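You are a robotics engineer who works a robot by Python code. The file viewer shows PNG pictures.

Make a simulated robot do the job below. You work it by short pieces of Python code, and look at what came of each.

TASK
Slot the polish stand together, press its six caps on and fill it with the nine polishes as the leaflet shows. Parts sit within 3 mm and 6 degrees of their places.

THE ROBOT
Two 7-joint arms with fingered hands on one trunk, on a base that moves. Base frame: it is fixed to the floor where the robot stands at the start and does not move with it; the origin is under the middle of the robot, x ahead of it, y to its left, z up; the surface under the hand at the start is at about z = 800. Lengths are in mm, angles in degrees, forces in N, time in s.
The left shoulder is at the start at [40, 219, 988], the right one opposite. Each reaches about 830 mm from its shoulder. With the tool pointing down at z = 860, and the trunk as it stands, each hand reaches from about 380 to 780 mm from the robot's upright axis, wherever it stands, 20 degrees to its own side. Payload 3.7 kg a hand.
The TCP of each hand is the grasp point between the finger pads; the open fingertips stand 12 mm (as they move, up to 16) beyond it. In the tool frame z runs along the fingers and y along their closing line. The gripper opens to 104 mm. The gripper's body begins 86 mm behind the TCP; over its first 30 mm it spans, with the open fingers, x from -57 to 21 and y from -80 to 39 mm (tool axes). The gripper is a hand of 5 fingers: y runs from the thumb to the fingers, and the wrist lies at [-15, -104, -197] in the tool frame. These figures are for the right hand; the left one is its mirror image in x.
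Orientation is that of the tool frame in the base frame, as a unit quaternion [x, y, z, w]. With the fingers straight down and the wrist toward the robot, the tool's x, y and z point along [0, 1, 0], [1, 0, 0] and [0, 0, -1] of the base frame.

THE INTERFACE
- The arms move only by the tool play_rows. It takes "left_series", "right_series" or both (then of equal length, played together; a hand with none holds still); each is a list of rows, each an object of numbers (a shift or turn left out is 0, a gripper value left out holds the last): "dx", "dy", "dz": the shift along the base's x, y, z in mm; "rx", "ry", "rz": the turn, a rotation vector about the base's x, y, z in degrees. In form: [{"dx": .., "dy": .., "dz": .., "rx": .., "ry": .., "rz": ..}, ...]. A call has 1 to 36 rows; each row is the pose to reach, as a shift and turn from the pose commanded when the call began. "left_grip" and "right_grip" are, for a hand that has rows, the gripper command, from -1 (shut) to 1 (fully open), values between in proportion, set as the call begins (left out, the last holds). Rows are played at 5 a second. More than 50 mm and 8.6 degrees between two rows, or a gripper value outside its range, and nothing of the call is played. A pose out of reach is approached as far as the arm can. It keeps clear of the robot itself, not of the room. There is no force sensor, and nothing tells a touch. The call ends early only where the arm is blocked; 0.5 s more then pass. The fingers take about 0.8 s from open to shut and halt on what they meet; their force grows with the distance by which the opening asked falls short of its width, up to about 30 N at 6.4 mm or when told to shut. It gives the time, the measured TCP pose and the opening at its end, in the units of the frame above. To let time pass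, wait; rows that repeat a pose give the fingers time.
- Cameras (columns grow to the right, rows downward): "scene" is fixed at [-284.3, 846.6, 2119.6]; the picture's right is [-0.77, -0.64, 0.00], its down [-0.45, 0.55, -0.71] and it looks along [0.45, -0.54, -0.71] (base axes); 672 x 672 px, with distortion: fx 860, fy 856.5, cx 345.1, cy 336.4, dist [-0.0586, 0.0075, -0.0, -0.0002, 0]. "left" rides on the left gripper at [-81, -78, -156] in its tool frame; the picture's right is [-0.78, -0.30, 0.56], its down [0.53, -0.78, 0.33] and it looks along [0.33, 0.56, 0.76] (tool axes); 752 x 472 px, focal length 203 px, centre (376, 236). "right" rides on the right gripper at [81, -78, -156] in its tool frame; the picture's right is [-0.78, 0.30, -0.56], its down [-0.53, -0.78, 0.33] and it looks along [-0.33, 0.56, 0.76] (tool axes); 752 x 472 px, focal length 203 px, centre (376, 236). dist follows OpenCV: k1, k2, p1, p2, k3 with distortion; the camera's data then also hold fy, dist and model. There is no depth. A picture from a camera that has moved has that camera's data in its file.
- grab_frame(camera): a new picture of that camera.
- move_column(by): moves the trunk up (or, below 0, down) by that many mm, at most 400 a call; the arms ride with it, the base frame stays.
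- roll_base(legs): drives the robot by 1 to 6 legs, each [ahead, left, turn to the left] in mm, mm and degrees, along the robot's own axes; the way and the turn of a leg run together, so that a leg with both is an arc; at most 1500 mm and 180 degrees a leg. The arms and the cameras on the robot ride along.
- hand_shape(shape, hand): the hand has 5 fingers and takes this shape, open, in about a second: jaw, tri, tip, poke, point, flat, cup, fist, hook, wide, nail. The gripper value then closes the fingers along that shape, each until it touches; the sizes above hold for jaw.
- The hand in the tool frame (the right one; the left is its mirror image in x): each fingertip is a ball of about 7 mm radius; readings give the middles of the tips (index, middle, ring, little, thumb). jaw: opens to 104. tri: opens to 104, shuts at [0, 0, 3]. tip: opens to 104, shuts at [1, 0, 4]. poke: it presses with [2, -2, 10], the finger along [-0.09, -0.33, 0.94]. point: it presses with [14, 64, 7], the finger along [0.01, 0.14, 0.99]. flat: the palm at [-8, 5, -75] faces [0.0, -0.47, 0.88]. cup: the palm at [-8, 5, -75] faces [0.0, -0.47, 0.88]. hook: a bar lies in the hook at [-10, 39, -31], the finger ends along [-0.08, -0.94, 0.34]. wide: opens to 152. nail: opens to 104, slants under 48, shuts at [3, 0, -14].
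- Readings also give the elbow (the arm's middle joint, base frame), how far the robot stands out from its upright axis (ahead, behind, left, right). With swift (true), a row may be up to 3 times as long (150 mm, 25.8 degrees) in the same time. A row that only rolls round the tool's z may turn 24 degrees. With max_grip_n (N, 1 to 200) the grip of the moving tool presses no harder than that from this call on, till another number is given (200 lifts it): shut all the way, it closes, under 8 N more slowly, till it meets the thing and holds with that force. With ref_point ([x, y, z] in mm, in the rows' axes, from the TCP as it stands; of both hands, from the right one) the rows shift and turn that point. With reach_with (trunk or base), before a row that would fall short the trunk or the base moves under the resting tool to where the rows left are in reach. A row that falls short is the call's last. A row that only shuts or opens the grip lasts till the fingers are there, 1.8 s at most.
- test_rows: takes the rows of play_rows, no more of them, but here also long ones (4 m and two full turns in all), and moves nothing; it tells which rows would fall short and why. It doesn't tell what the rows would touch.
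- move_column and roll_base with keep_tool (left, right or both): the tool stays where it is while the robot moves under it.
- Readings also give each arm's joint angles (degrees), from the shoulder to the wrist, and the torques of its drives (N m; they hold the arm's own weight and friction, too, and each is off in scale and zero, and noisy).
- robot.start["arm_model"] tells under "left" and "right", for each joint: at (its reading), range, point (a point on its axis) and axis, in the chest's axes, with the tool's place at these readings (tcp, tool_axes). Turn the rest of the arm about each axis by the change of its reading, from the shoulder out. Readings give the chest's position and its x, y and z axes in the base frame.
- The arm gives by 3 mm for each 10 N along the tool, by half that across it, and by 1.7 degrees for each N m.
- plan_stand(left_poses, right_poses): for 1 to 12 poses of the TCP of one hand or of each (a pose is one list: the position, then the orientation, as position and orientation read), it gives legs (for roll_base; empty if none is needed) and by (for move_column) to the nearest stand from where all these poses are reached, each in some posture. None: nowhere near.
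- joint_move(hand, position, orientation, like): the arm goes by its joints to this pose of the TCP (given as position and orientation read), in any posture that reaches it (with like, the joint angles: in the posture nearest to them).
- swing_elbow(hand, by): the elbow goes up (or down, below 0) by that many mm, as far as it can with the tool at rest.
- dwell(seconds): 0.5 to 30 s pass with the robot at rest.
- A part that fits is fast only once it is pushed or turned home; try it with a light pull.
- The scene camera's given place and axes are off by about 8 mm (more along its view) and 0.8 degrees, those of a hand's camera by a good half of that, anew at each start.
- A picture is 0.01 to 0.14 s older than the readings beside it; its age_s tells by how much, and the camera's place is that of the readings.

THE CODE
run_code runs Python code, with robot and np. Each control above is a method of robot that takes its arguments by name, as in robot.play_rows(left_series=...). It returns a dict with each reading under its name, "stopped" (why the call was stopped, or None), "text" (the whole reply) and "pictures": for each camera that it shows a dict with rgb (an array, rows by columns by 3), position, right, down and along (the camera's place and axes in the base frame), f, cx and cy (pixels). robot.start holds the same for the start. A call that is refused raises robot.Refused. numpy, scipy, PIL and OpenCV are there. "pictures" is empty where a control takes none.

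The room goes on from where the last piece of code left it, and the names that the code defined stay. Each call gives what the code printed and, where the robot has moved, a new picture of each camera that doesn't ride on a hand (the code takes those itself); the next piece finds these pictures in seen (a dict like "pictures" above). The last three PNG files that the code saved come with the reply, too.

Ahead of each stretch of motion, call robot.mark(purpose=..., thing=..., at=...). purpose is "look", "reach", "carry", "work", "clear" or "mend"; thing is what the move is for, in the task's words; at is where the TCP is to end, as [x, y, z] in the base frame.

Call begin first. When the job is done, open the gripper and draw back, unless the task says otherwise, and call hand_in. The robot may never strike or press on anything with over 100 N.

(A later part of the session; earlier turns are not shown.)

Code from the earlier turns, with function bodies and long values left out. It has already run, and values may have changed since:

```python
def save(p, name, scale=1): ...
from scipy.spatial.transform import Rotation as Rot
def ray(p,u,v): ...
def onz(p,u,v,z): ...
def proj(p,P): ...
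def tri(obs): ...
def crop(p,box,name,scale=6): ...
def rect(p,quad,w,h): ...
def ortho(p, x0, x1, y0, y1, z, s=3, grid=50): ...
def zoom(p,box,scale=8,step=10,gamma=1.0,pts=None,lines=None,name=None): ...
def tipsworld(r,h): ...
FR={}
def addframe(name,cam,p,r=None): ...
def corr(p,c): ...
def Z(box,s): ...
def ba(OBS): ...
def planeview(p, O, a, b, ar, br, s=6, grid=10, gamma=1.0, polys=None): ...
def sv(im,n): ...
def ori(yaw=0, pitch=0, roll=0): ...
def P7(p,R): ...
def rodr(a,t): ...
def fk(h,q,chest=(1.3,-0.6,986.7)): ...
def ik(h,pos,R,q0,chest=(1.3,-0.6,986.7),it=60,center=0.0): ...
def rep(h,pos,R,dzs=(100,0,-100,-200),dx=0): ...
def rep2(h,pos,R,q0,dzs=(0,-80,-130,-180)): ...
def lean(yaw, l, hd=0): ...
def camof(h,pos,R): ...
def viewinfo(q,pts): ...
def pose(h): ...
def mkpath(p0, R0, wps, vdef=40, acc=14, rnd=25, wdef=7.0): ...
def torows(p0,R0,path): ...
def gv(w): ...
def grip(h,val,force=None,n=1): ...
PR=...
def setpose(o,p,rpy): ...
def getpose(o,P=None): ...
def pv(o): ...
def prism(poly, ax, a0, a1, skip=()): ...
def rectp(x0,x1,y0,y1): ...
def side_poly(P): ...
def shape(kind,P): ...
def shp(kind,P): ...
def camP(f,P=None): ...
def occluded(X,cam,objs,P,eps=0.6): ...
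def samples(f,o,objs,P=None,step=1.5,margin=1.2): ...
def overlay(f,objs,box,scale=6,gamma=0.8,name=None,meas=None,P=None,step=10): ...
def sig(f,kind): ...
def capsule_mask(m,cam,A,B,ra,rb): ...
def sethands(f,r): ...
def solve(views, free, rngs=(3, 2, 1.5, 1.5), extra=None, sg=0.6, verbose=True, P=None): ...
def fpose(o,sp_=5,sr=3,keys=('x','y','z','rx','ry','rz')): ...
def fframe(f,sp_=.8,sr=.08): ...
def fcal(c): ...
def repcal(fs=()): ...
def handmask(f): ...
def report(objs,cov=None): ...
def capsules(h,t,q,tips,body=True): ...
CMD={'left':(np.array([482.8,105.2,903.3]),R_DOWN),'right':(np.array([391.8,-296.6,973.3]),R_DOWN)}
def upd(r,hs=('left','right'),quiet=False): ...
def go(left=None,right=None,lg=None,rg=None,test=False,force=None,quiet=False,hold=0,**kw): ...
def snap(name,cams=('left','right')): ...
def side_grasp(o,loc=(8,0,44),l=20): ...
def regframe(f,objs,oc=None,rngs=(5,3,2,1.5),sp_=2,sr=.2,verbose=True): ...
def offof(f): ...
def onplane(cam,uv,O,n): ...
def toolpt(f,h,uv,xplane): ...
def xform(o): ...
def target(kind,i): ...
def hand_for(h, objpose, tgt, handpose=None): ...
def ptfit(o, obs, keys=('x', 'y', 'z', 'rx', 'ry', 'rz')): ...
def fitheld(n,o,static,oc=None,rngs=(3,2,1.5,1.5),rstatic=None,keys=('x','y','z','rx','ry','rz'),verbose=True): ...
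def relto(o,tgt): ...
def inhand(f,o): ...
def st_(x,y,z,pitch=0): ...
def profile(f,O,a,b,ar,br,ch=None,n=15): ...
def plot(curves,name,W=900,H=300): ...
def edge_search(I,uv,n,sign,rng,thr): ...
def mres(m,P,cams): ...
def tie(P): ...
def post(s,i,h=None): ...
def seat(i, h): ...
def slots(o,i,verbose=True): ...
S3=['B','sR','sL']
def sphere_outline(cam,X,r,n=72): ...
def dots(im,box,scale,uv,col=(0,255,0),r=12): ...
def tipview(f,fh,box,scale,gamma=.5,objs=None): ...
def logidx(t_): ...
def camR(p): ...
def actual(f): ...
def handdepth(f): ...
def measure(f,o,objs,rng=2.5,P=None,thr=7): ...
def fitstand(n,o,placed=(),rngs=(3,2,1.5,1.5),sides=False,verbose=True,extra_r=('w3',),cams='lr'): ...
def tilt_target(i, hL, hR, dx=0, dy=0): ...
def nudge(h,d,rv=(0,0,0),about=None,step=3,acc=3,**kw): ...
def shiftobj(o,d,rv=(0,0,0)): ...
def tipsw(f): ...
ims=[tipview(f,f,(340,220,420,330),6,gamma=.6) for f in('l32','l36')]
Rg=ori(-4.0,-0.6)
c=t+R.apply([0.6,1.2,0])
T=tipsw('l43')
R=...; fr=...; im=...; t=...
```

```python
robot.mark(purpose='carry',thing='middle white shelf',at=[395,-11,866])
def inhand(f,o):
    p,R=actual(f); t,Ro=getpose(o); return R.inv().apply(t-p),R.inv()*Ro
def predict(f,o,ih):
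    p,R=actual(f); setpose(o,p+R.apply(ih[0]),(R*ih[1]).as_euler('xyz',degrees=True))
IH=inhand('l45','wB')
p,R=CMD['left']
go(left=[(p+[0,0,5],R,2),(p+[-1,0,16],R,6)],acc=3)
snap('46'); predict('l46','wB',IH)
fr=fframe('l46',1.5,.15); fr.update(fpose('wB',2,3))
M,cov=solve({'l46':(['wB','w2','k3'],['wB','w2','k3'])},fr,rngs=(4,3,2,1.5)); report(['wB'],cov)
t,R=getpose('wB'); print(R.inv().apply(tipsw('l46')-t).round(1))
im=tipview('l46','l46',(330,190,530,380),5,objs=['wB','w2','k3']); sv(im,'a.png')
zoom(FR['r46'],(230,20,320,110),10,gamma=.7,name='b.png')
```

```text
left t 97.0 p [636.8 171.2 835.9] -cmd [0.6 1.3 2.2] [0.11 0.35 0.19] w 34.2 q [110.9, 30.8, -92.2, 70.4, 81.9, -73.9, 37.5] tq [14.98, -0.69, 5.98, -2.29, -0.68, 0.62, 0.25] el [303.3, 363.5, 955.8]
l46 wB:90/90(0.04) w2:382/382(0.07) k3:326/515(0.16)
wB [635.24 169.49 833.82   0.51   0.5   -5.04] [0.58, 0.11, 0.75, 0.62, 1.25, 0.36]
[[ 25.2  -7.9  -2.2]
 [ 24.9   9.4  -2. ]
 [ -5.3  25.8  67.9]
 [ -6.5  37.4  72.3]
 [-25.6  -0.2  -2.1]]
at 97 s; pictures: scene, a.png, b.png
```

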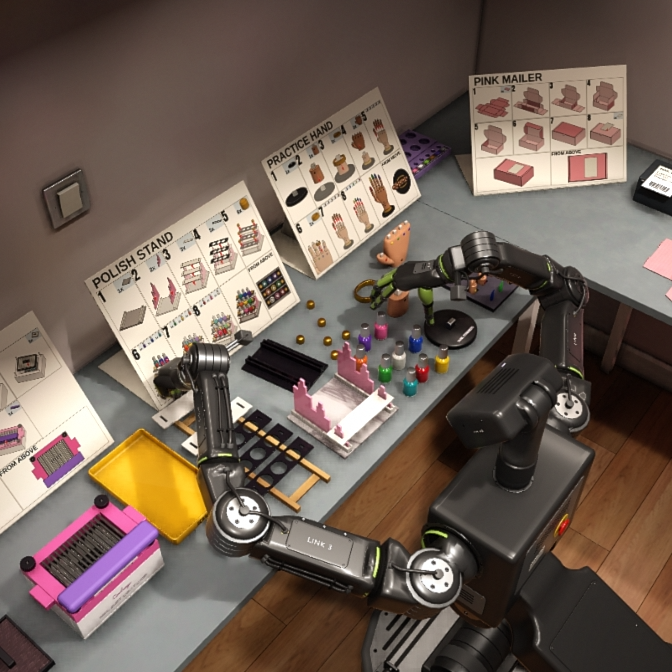

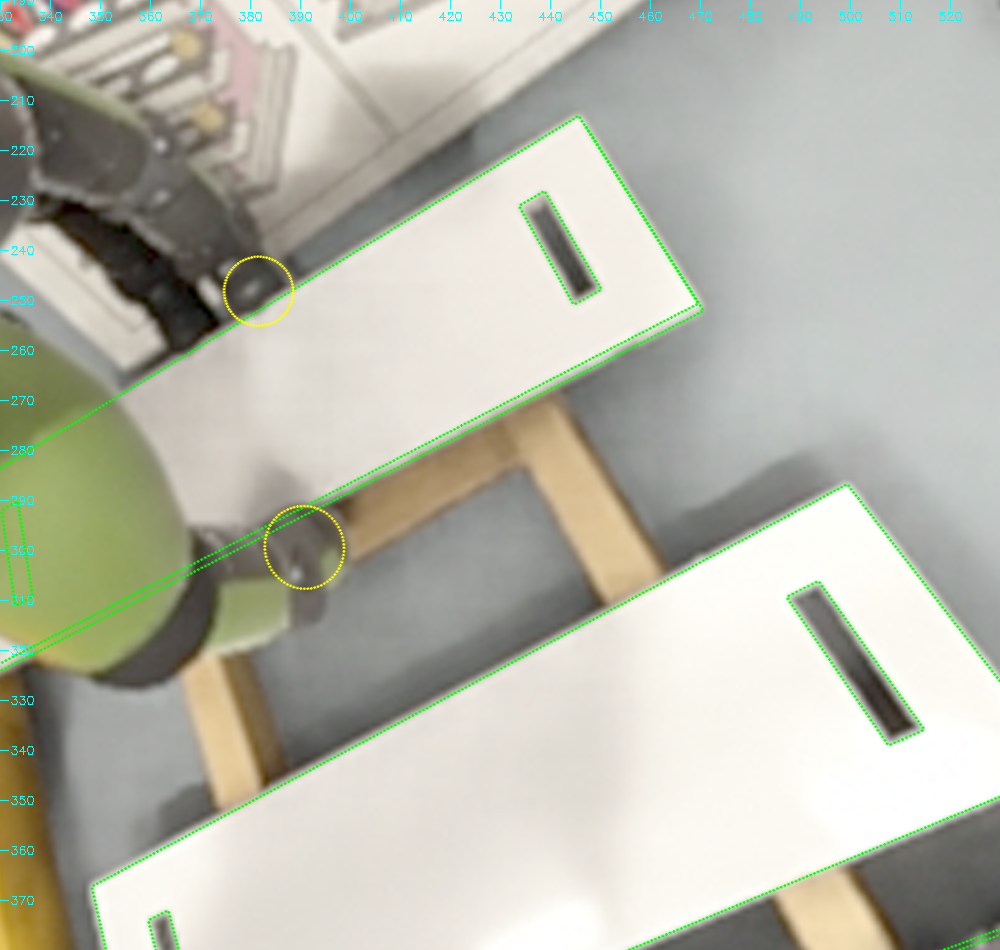

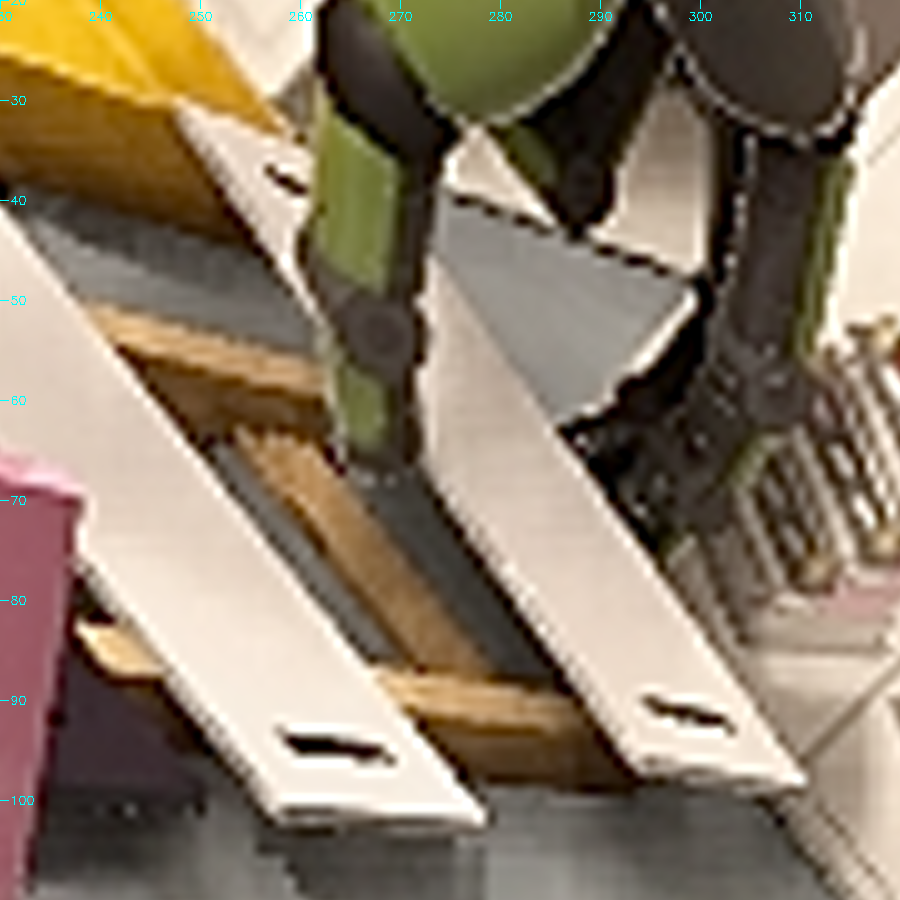

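```python
IH=inhand('l46','wB')
def hand_at(tg,ih):
    R=tg[1]*ih[1].inv(); return tg[0]-R.apply(ih[0]),R
tg=tilt_target(1,6,7.5); p1,R1=hand_at(tg,IH); p1=p1-np.array([-0.5,0.3,0.8]); print(p1,R1.as_euler('xyz',degrees=True))
p0,R0=CMD['left']
W=[(p0+[-12,-3,45],R0,20),([540,115,945],R1,28),([415,8,955],R1,28),(p1+[0,0,22],R1,16),(p1,R1,8)]
go(left=W,acc=8,test=True)
go(left=W,acc=8)
snap('47'); predict('l47','wB',IH)
M=fitstand('47','wB',placed=('wA',),sides=True,extra_r=(),rngs=(5,3,2,1.5,1.5)); slots('wB',1)
overlay('r47',S3+['wA','wB'],(20,0,320,260),3.5,name='a.png'); overlay('l47',S3+['wA','wB'],(350,170,510,340),5,name='b.png')
```

```text
[396.05027564 -11.21180165 906.60059546] [179.14183585   1.02726756  88.66502454]
20 rows: every row is in reach
left fingertips at the last pose, as now bent (base frame): [[419.0, -20.0, 904.0], [419.0, -3.0, 903.0], [391.0, 16.0, 973.0], [390.0, 28.0, 977.0], [368.0, -10.0, 904.0]]
left t 101.3 p [396.   -9.2 909.2] -cmd [-0.1  2.   2.6] [-0.01  0.28  0.03] w 34.2 q [130.2, 18.4, -84.6, 104.0, 94.0, -93.8, 85.5] tq [9.65, 1.59, 4.76, -4.39, -1.15, 0.19, 0.26] el [274.0, 303.8, 1057.3]
l47 B:237/286(0.18) sR:65/98(0.30) sL:42/53(0.27) wA:245/245(0.11) wB:90/94(0.09)
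r47 B:246/299(0.12) sR:194/207(0.13) sL:153/158(0.18) wA:168/168(0.06) wB:187/201(0.15)
wB [392.87 -12.04 908.24  -0.31  -3.52  -2.32] [0.25, 0.17, 0.31, 0.22, 0.32, 0.18]
sR [392.11 -75.27 810.06  -0.02   0.    -2.49] [0.15, 0.19, 0.0, 0.17, 0.0, 0.11]
sL [397.57  52.35 810.06   0.14   0.    -2.59] [0.14, 0.46, 0.0, 0.38, 0.0, 0.25]
wA [349.21  -8.86 835.15   0.04  -0.07  -2.8 ] [0.09, 0.12, 0.2, 0.12, 0.4, 0.07]
wB slot-post  R [-1.58 -0.76  9.33]  L [-1.84 -0.43  8.64]  rot [-0.3  -3.52  0.18]
at 101 s; pictures: scene, a.png, b.png
```

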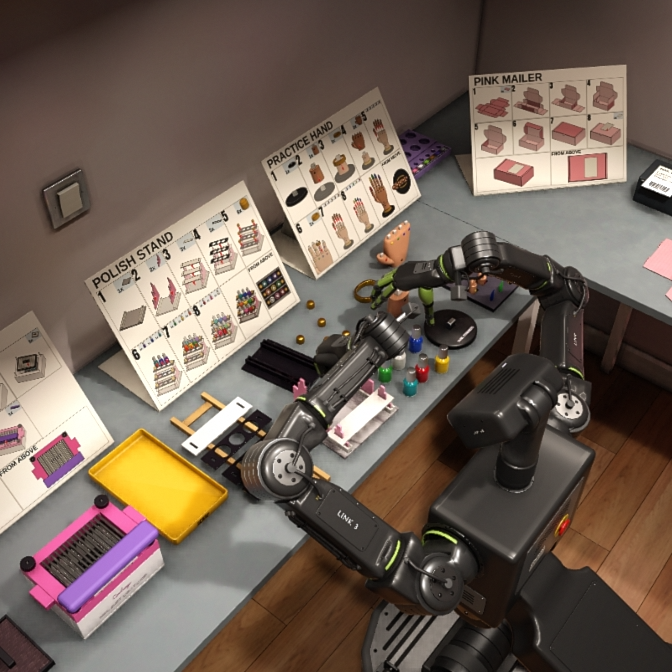

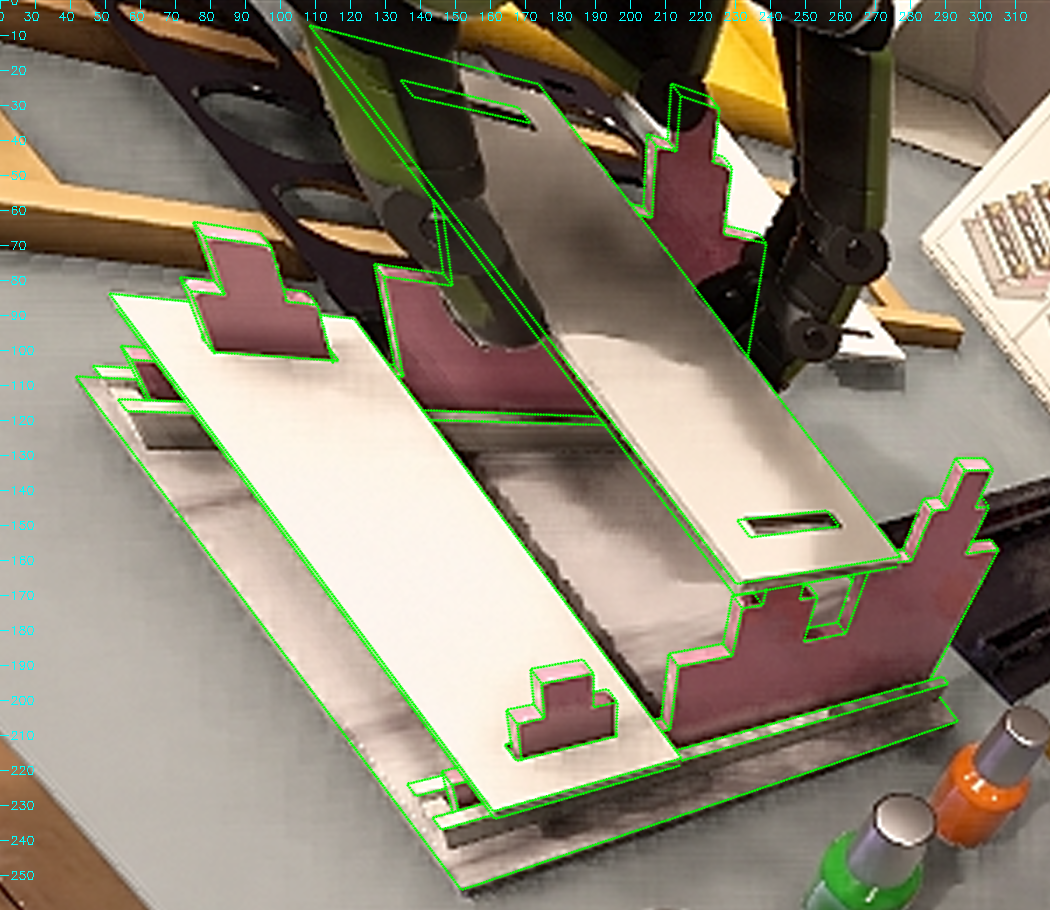

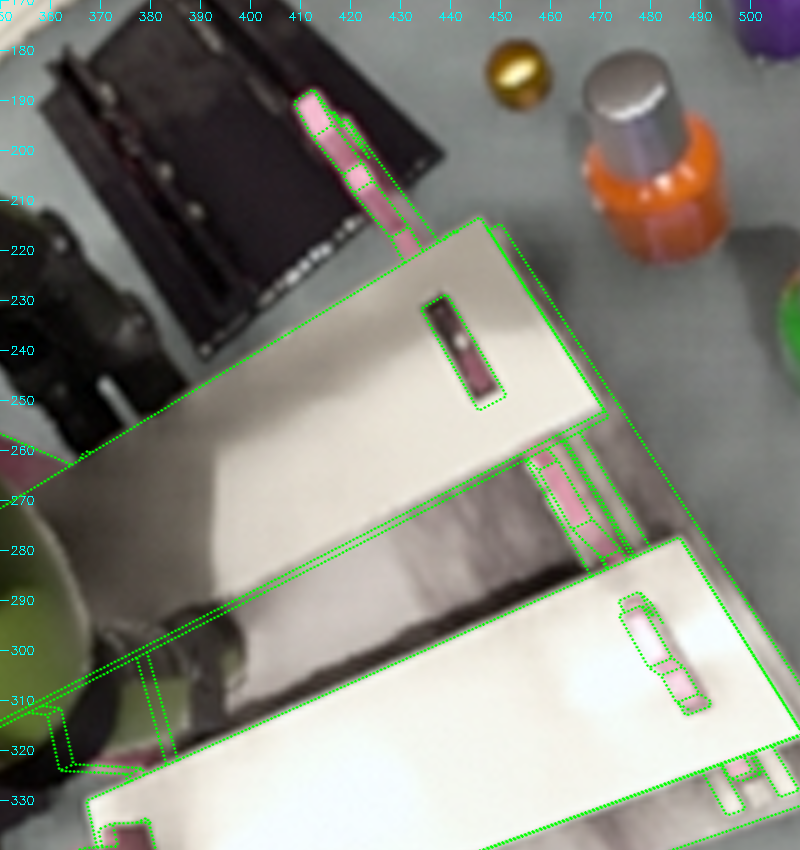

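```python
predict('l47','wB',IH); report(['wB'])
M=fitstand('47','wB',placed=('wA',),sides=True,extra_r=(),rngs=(1.5,1.5,1.2)); slots('wB',1)
ih=inhand('l47','wB'); print(ih[0]-IH[0],np.degrees((ih[1]*IH[1].inv()).as_rotvec()))
overlay('r47',S3+['wA','wB'],(100,0,320,200),5,name='a.png'); overlay('l47',S3+['wA','wB'],(350,190,490,320),7,name='b.png')
```

```text
wB [394.13 -11.98 907.81  -0.7    0.11  -2.49] 
l47 B:237/289(0.18) sR:62/99(0.32) sL:42/53(0.28) wA:238/238(0.12) wB:89/91(0.05)
r47 B:246/304(0.12) sR:193/206(0.13) sL:152/159(0.19) wA:168/168(0.06) wB:186/198(0.10)
wB [394.24 -12.03 907.83  -0.4    0.32  -2.36] [0.26, 0.17, 0.3, 0.2, 0.28, 0.18]
sR [392.07 -75.34 810.06  -0.08   0.    -2.49] [0.16, 0.2, 0.0, 0.18, 0.0, 0.11]
sL [397.64  52.45 810.06   0.17   0.    -2.54] [0.15, 0.47, 0.0, 0.38, 0.0, 0.26]
wA [349.26  -8.83 835.08   0.09  -0.15  -2.79] [0.1, 0.12, 0.21, 0.12, 0.41, 0.07]
wB slot-post  R [-0.46 -0.7   9.02]  L [-0.77 -0.42  8.13]  rot [-0.4   0.32  0.15]
[-0.09379179 -0.01031617  0.21357203] [ 0.13946256  0.36087615 -0.11939127]
at 101 s; pictures: a.png, b.png
```

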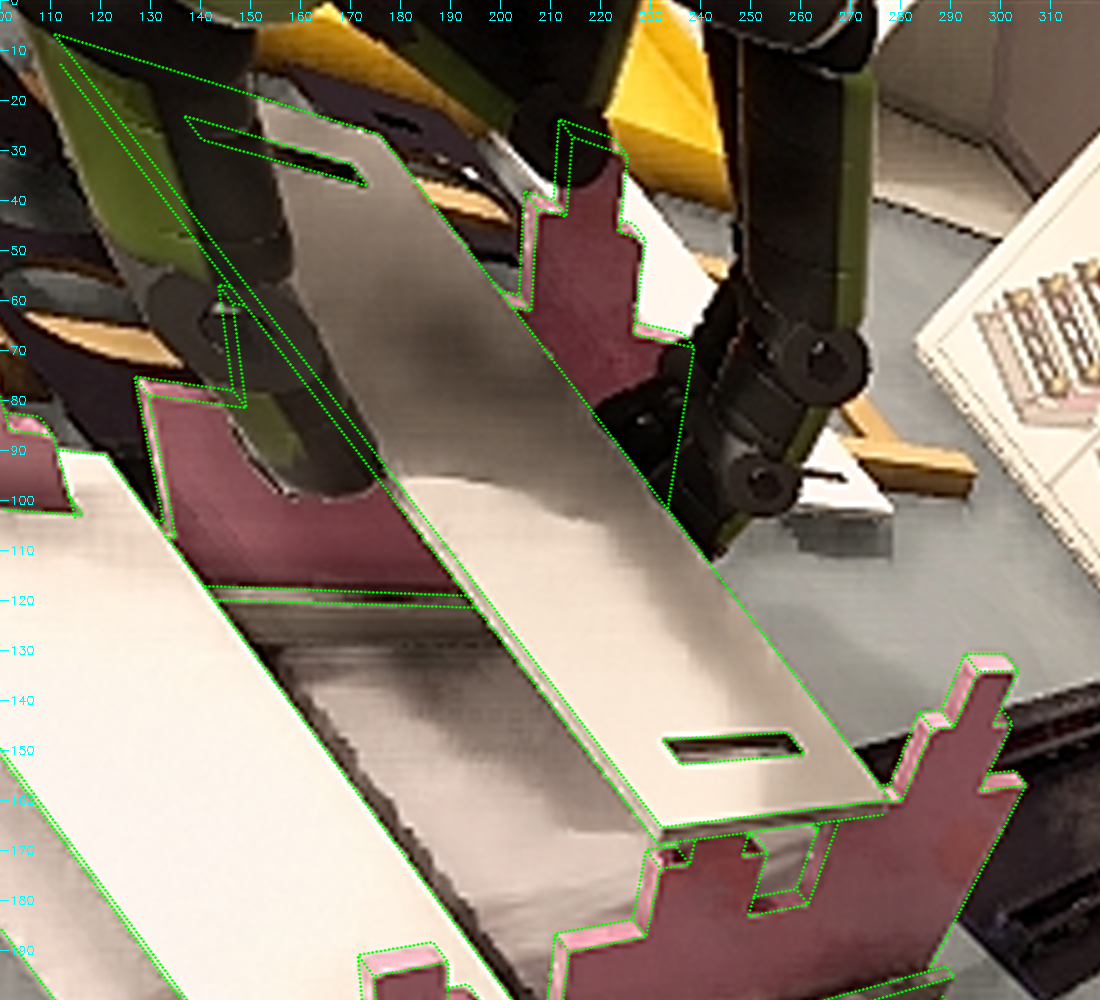

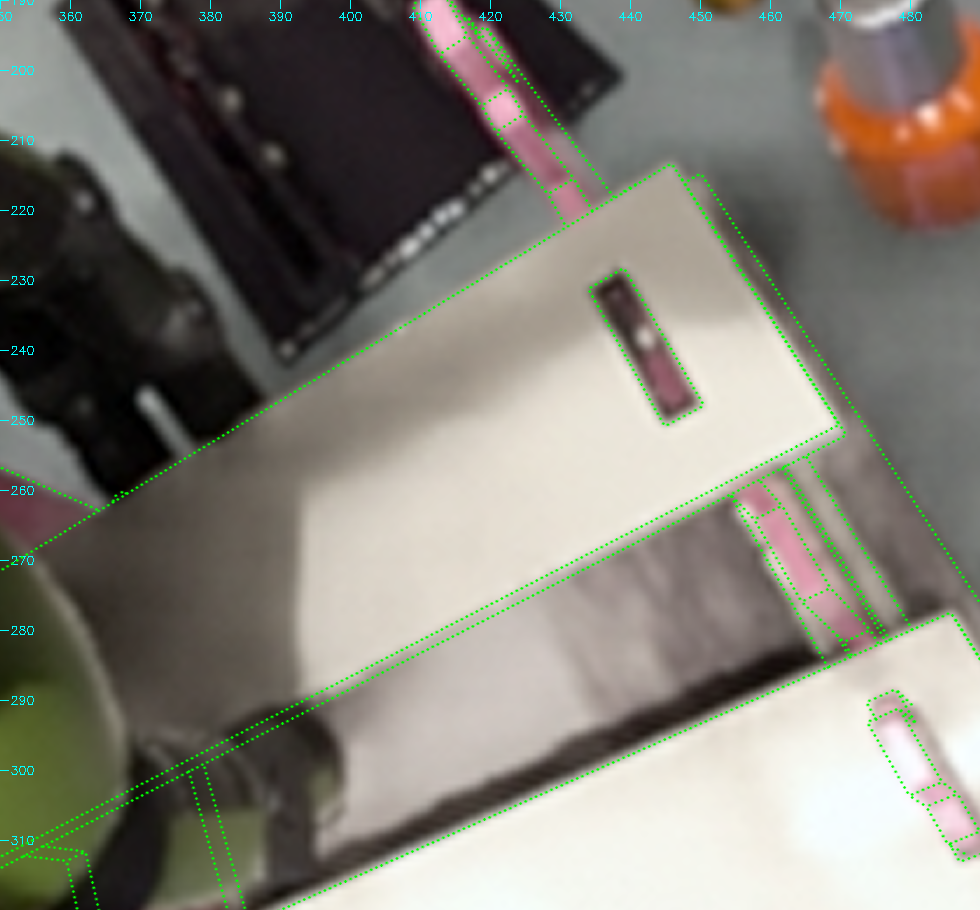

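```python
def look(n,o,i,placed,sides=True,boxr=(20,0,320,260),boxl=(350,170,510,340),pics=True,cams='lr'):
    global IH
    snap(n); oc=S3+list(placed)+[o]
    predict('l'+n,o,IH)
    regframe('l'+n,S3+list(placed),oc,rngs=(4,3,2,1.5),verbose=False); predict('l'+n,o,IH)
    M=fitstand(n,o,placed=placed,sides=sides,extra_r=(),rngs=(1.8,1.5,1.2),cams=cams); s=slots(o,i)
    ih=inhand('l'+n,o); print('in-hand change',(ih[0]-IH[0]).round(2),np.degrees((ih[1]*IH[1].inv()).as_rotvec()).round(2),'off',[a.round(2) for a in offof('l'+n)]); IH=ih
    if pics: overlay('r'+n,oc,boxr,3.5,name='a.png'); overlay('l'+n,oc,boxl,5,name='b.png')
    return s
def towards(o,tg,h='left',step=3,acc=3,gain=1.0,extra=(0,0,0),**kw):
    t,R=getpose(o); d=tg[0]-t+np.array(extra); rv=np.degrees((tg[1]*R.inv()).as_rotvec())*gain; print('d',d.round(2),'rv',rv.round(2))
    return nudge(h,d,rv=rv,about=t,step=step,acc=acc,**kw)
IH=inhand('l47','wB')
towards('wB',tilt_target(1,1.2,2.5),step=4)
s=look('48','wB',1,('wA',))
```

```text
d [ 0.62  0.56 -6.72] rv [-0.2  -0.31 -0.13]
left t 102.3 p [395.1  -9.9 901.7] -cmd [-1.6  0.8  1.8] [ 0.18 -0.22  0.17] w 34.2 q [130.5, 18.9, -86.1, 105.8, 93.4, -92.2, 86.8] tq [9.56, 3.27, 5.15, -5.13, -1.11, 0.09, 0.19] el [269.3, 301.7, 1057.4]
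l48 B:245/292(0.18) sR:65/108(0.28) sL:41/52(0.21) wA:257/257(0.13) wB:81/87(0.06)
r48 B:239/295(0.11) sR:186/201(0.11) sL:149/158(0.19) wA:167/168(0.06) wB:184/190(0.10)
wB [394.56 -11.63 899.77  -0.44  -0.13  -2.42] [0.3, 0.16, 0.38, 0.27, 0.3, 0.22]
sR [392.12 -75.38 810.06  -0.08   0.    -2.56] [0.16, 0.21, 0.0, 0.18, 0.0, 0.12]
sL [397.77  52.71 810.06   0.32   0.    -2.44] [0.14, 0.43, 0.0, 0.36, 0.0, 0.22]
wA [349.28  -8.94 835.26   0.09  -0.15  -2.79] [0.09, 0.12, 0.2, 0.12, 0.4, 0.07]
wB slot-post  R [-0.25 -0.26  1.01]  L [-0.47 -0.08  0.02]  rot [-0.44 -0.13  0.09]
in-hand change [-0.03  0.01 -0.09] [ 0.09 -0.12  0.07] off [array([-1.28, -0.32,  1.41]), array([ 0.18, -0.05,  0.12])]
at 102 s; pictures: scene, a.png, b.png
```

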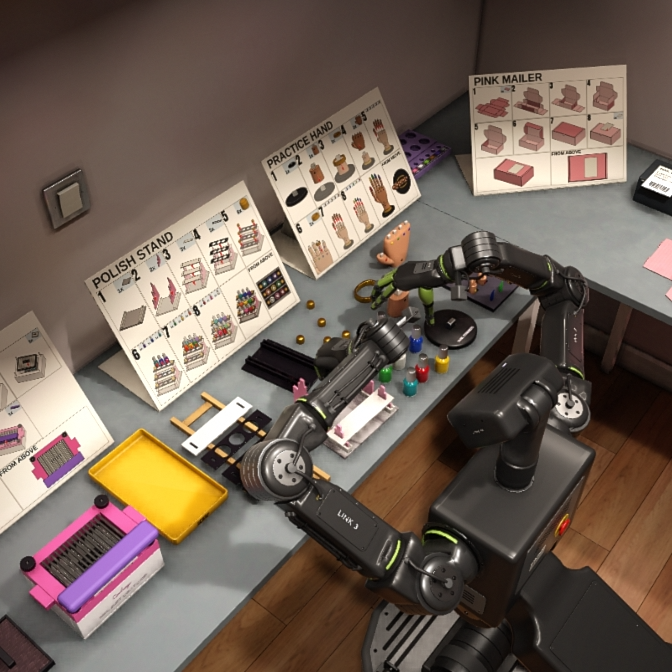

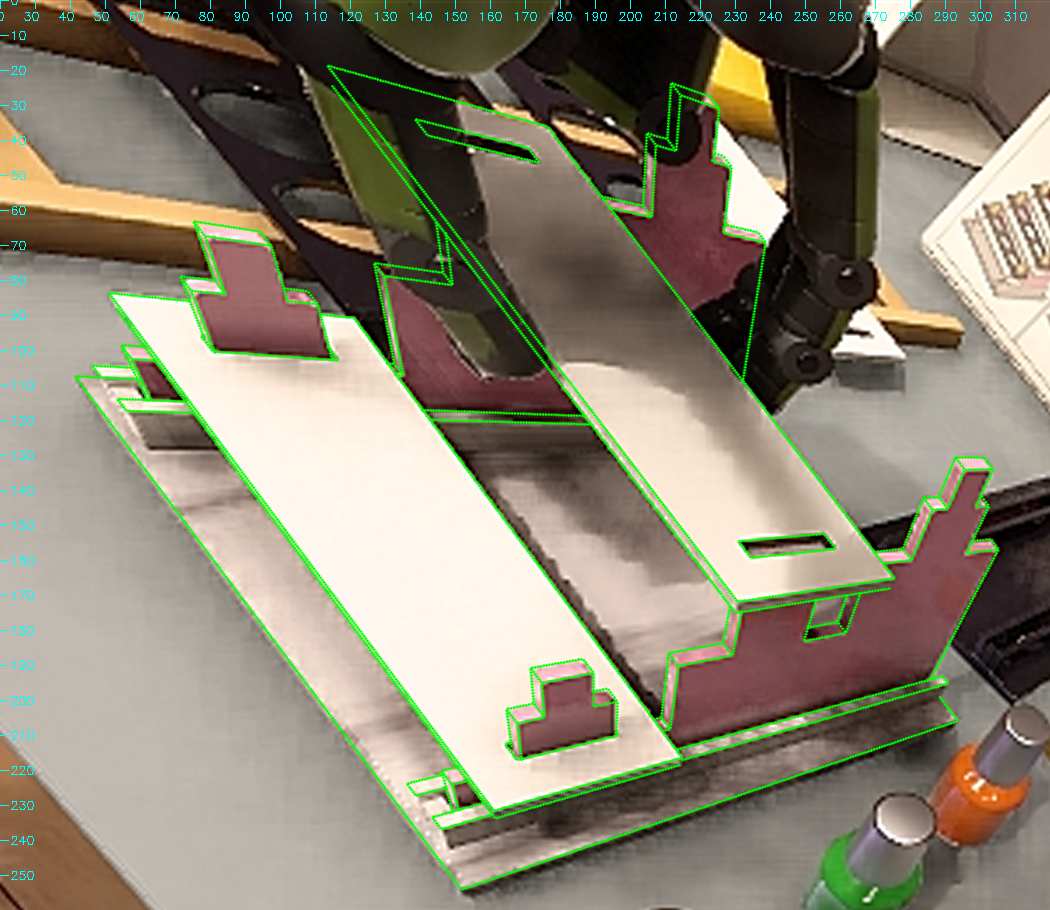

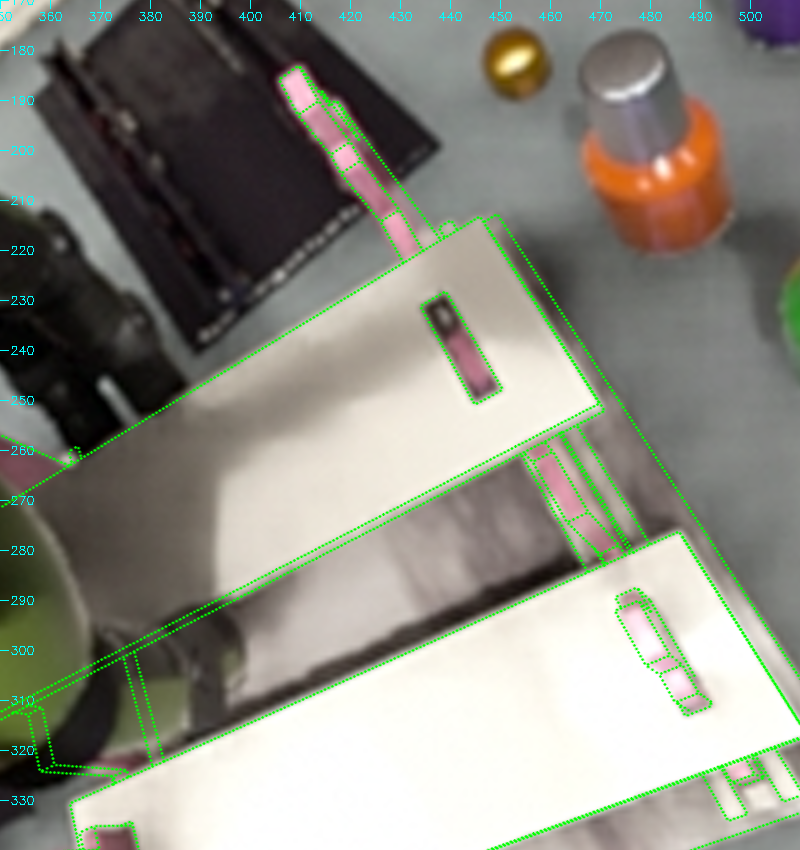

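```python
nudge('left',[0.2,0.1,-4.0],step=2)
s=look('49','wB',1,('wA',))
```

```text
left t 103.3 p [395.7  -9.9 897.9] -cmd [-1.2  0.7  2. ] [ 0.26 -0.14  0.17] w 34.5 q [130.2, 19.0, -86.3, 106.3, 93.0, -92.0, 87.2] tq [10.23, 2.65, 5.32, -4.91, -1.1, 0.05, 0.17] el [272.1, 306.7, 1059.3]
l49 B:279/332(0.15) sR:71/109(0.27) sL:37/55(0.23) wA:264/264(0.12) wB:80/88(0.08)
r49 B:243/290(0.13) sR:180/198(0.12) sL:144/157(0.18) wA:168/168(0.07) wB:175/184(0.09)
wB [394.81 -11.04 895.87  -0.37  -0.11  -2.32] [0.23, 0.16, 0.27, 0.19, 0.3, 0.17]
sR [392.15 -75.32 810.06  -0.09   0.    -2.49] [0.16, 0.2, 0.0, 0.18, 0.0, 0.11]
sL [397.75  52.61 810.06   0.06   0.    -2.44] [0.14, 0.52, 0.0, 0.43, 0.0, 0.27]
wA [349.22  -8.95 835.33   0.07  -0.34  -2.79] [0.09, 0.12, 0.2, 0.12, 0.39, 0.07]
wB slot-post  R [ 0.07  0.28 -2.98]  L [-0.35  0.24 -3.81]  rot [-0.37 -0.11  0.19]
in-hand change [0.02 0.02 0.03] [ 0.1  0.1 -0.1] off [array([-1.26,  0.16,  1.53]), array([ 0.15, -0.13,  0.12])]
at 103 s; pictures: scene, a.png, b.png
```

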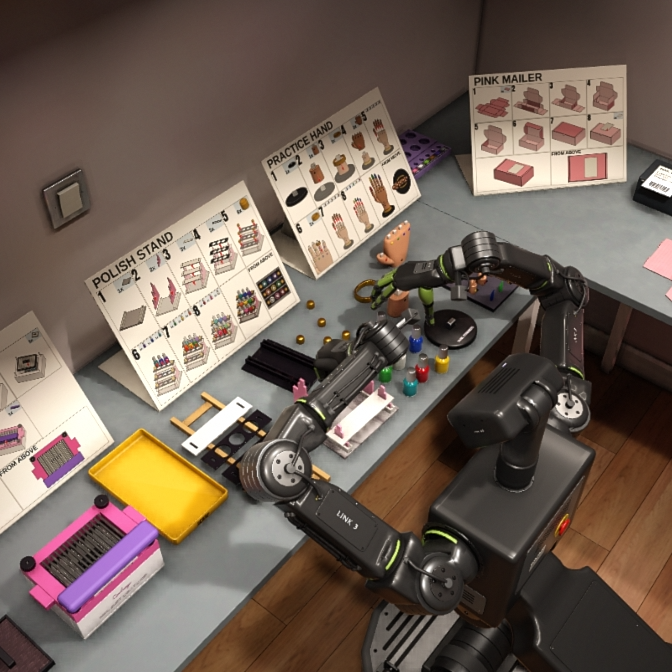

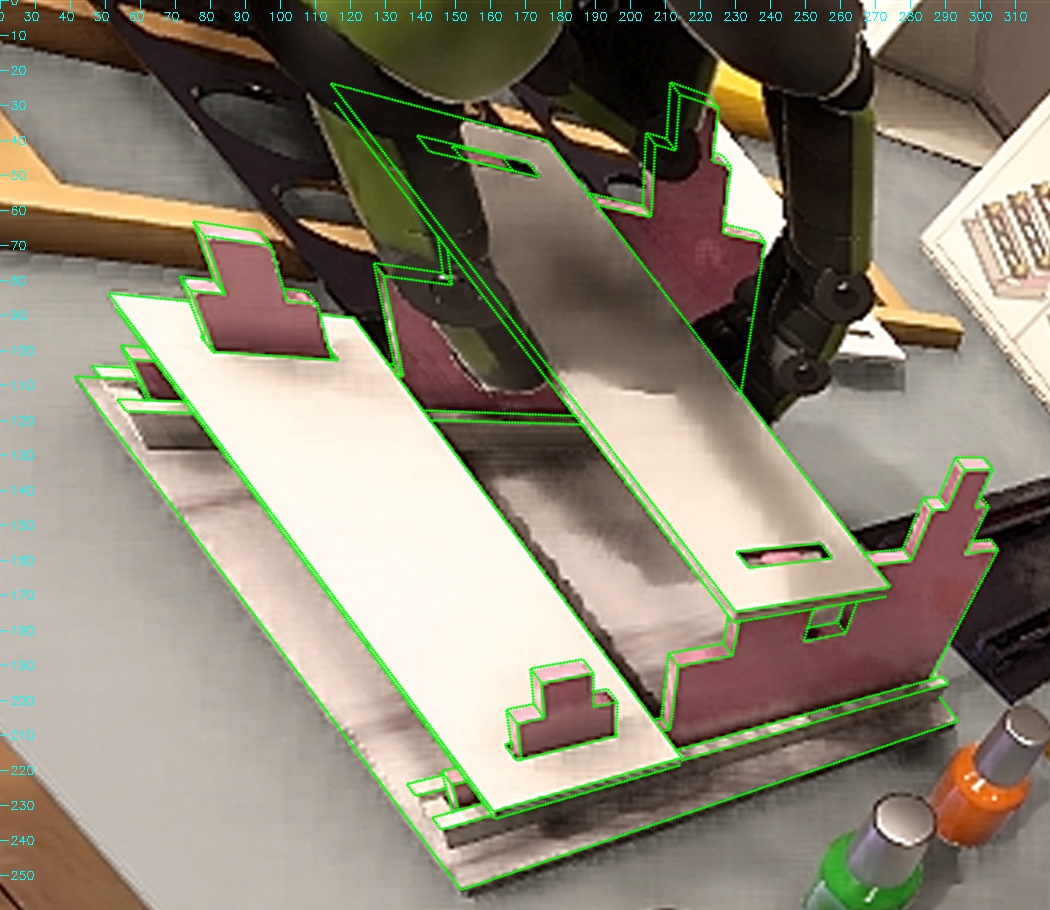

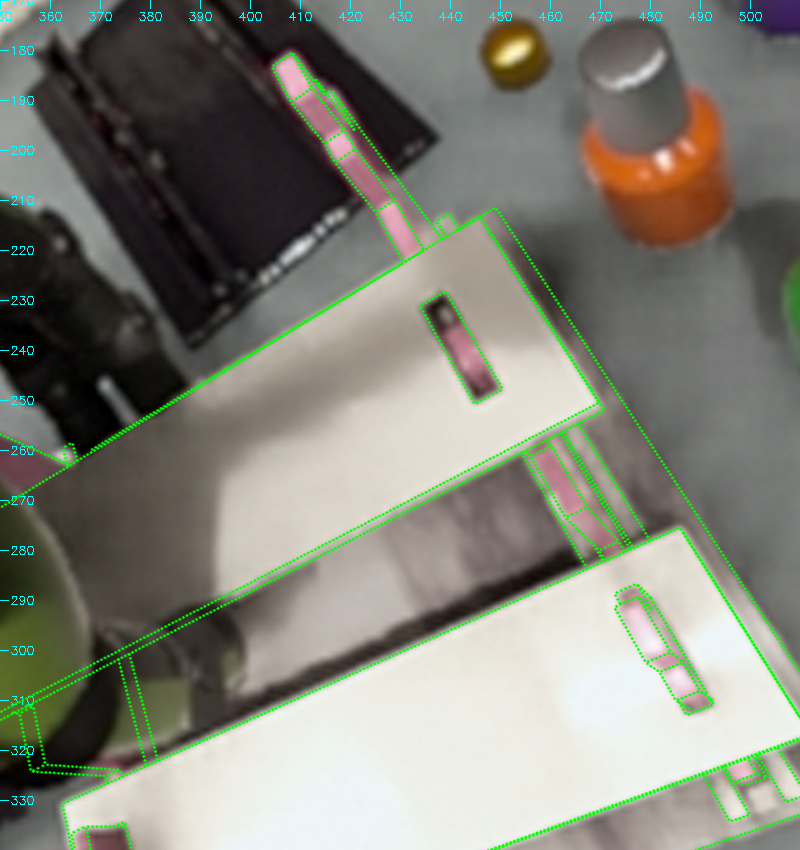

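```python
towards('wB',tilt_target(1,-12.5,-12.2),step=4,extra=(0,-0.1,0))
s=look('50','wB',1,('wA',),pics=False)
if max(abs(s[0][0]),abs(s[1][0]))<0.45 and max(abs(s[0][1]),abs(s[1][1]))<0.6:
    nudge('left',[0,-(s[0][1]+s[1][1])/2,-7],step=3)
    s=look('51','wB',1,('wA',))
```

```text
d [ 0.14 -0.38 -8.96] rv [ 0.24  0.1  -0.19]
left t 104.2 p [395.  -11.  888.1] -cmd [-2.  -0.   1.2] [-0.06 -0.16 -0.13] w 34.5 q [129.4, 19.2, -86.7, 107.7, 92.2, -91.3, 87.8] tq [9.7, 2.56, 4.86, -4.83, -1.15, 0.05, 0.28] el [277.4, 304.1, 1054.0]
l50 B:267/333(0.16) sR:84/132(0.30) sL:41/56(0.30) wA:255/256(0.14) wB:85/91(0.08)
r50 B:214/250(0.11) sR:192/202(0.15) sL:120/135(0.24) wA:168/168(0.07) wB:100/110(0.05)
wB [393.67 -11.95 887.38   1.38  -0.61  -1.24] [0.31, 0.14, 0.29, 0.2, 0.63, 0.18]
sR [392.09 -75.38 810.06  -0.01   0.    -2.46] [0.16, 0.2, 0.0, 0.18, 0.0, 0.11]
sL [397.68  52.49 810.06   0.19   0.    -2.51] [0.14, 0.52, 0.0, 0.44, 0.0, 0.27]
wA [349.28  -8.88 835.17   0.11  -0.28  -2.79] [0.09, 0.12, 0.2, 0.12, 0.39, 0.07]
wB slot-post  R [  0.28  -0.36 -13.42]  L [ -2.58  -0.35 -10.34]  rot [ 1.39 -0.59  1.28]
in-hand change [-0.48 -0.67 -0.38] [-0.58  1.69 -1.61] off [array([-1.84,  0.07,  1.63]), array([ 0.01, -0.19, -0.26])]
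at 104 s; pictures: scene
```

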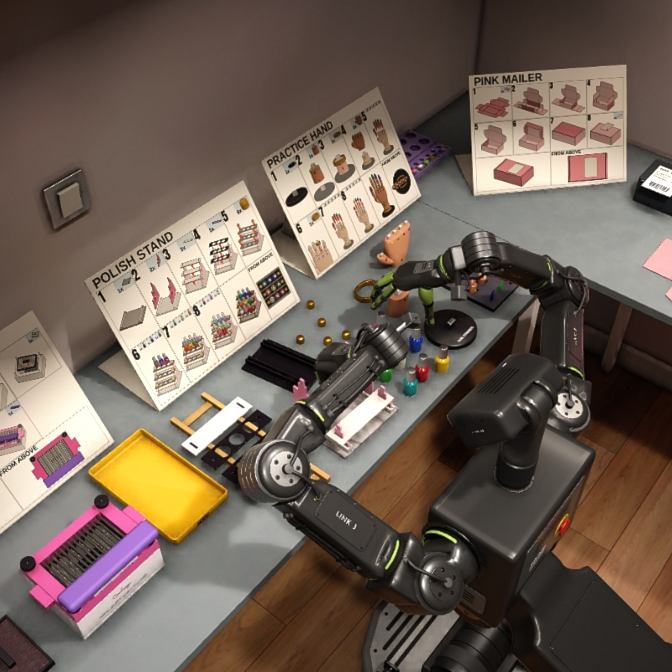

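```python
oc=S3+['wA','wB']
overlay('r50',oc,(100,0,320,200),5,name='a.png'); overlay('l50',oc,(350,190,490,320),7,name='b.png')
sv(np.hstack([zoom(FR[f],(420,205,480,265),8) for f in('l49','l50')]),'c.png')
```

```text
at 104 s; pictures: a.png, b.png, c.png
```

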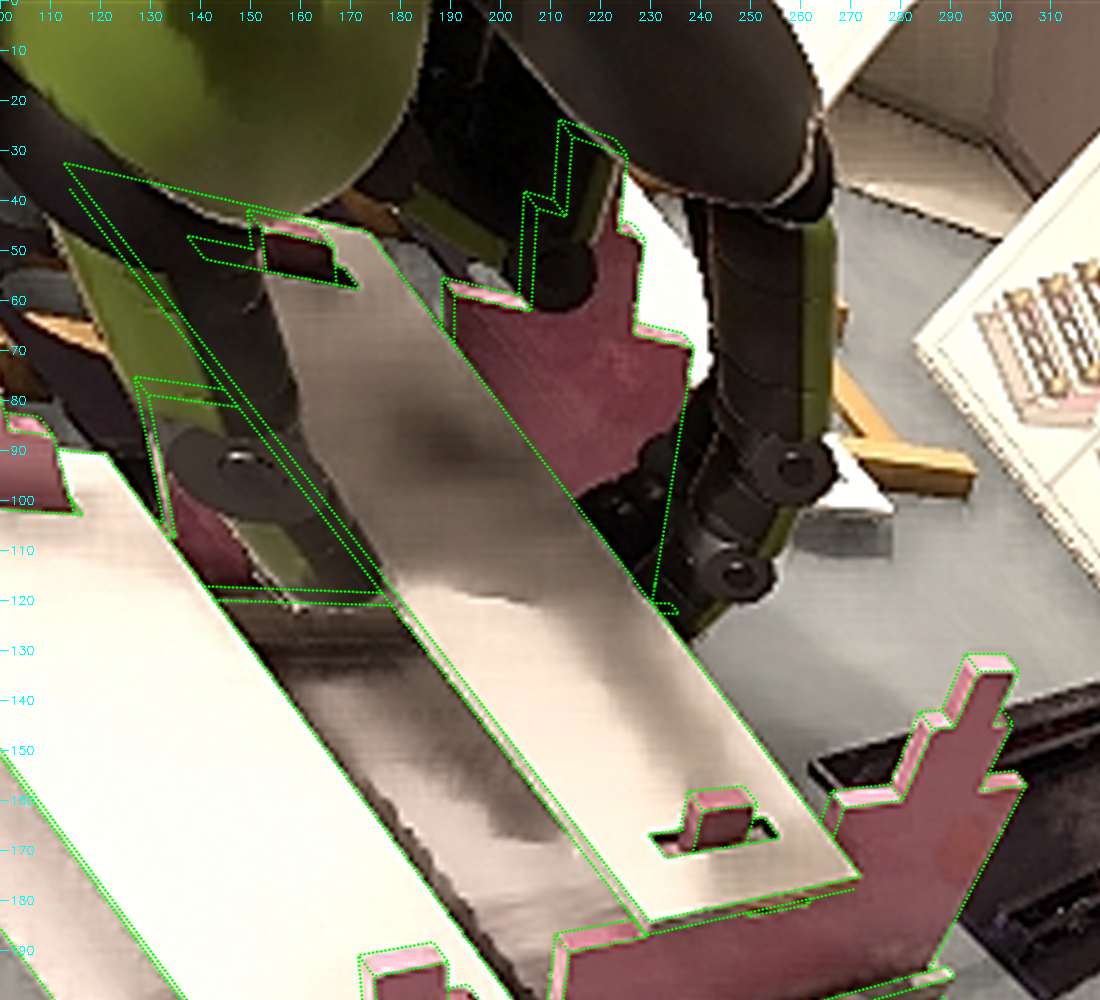

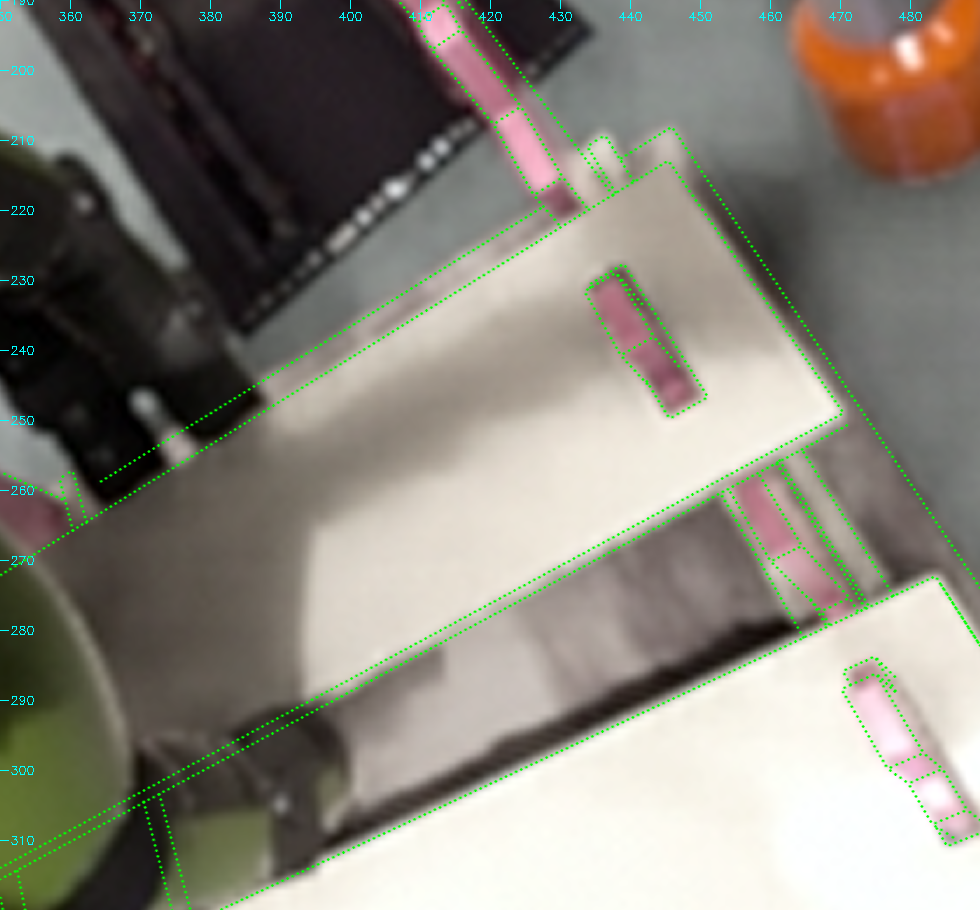

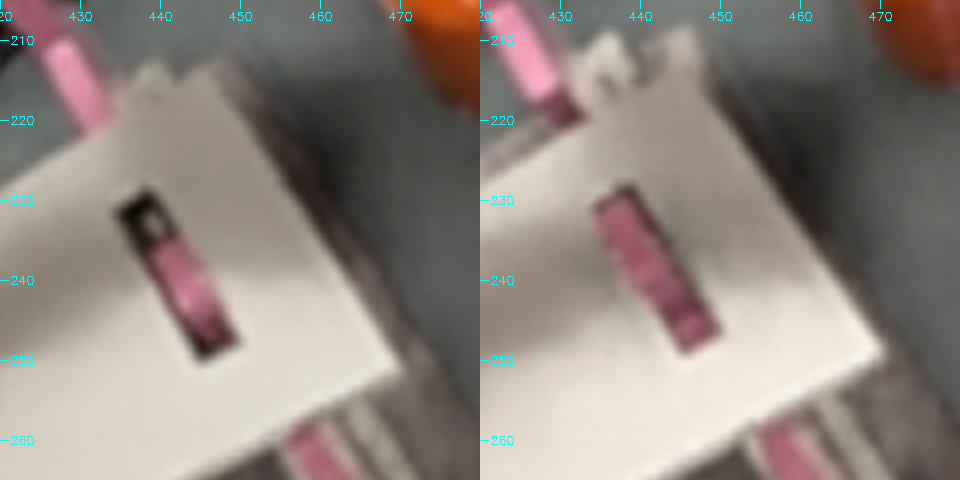

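```python
towards('wB',tilt_target(1,-12.6,-12.6),step=2,extra=(0,0.15,0))
s=look('51','wB',1,('wA',))
```

```text
d [ 1.21  0.53 -0.72] rv [-1.36  0.65 -1.28]
left t 105.5 p [397.1  -9.3 887.5] -cmd [-1.1  1.2  1.4] [0.28 0.25 0.15] w 34.5 q [128.4, 20.2, -86.1, 107.7, 92.5, -90.3, 86.8] tq [10.09, 2.29, 5.75, -5.08, -1.0, 0.14, 0.19] el [279.5, 308.8, 1046.9]
l51 B:293/349(0.16) sR:104/127(0.37) sL:42/58(0.21) wA:276/277(0.14) wB:83/101(0.14)
r51 B:215/257(0.11) sR:182/204(0.15) sL:123/136(0.24) wA:167/168(0.08) wB:100/112(0.06)
wB [394.85 -11.35 886.2    0.21   0.27  -3.21] [0.29, 0.14, 0.28, 0.19, 0.6, 0.18]
sR [392.23 -74.95 810.06   0.28   0.    -2.34] [0.15, 0.17, 0.0, 0.16, 0.0, 0.1]
sL [397.79  52.54 810.06   0.21   0.    -2.62] [0.14, 0.5, 0.0, 0.43, 0.0, 0.27]
wA [349.34  -8.91 835.25   0.12  -0.24  -2.8 ] [0.09, 0.11, 0.19, 0.12, 0.39, 0.07]
wB slot-post  R [ -0.96   0.13 -13.29]  L [  0.63   0.22 -12.83]  rot [ 0.21  0.27 -0.7 ]
in-hand change [0.46 0.13 0.18] [-0.03  0.02  1.09] off [array([-2.  , -0.21,  1.38]), array([0.2 , 0.14, 0.13])]
at 106 s; pictures: scene, a.png, b.png
```

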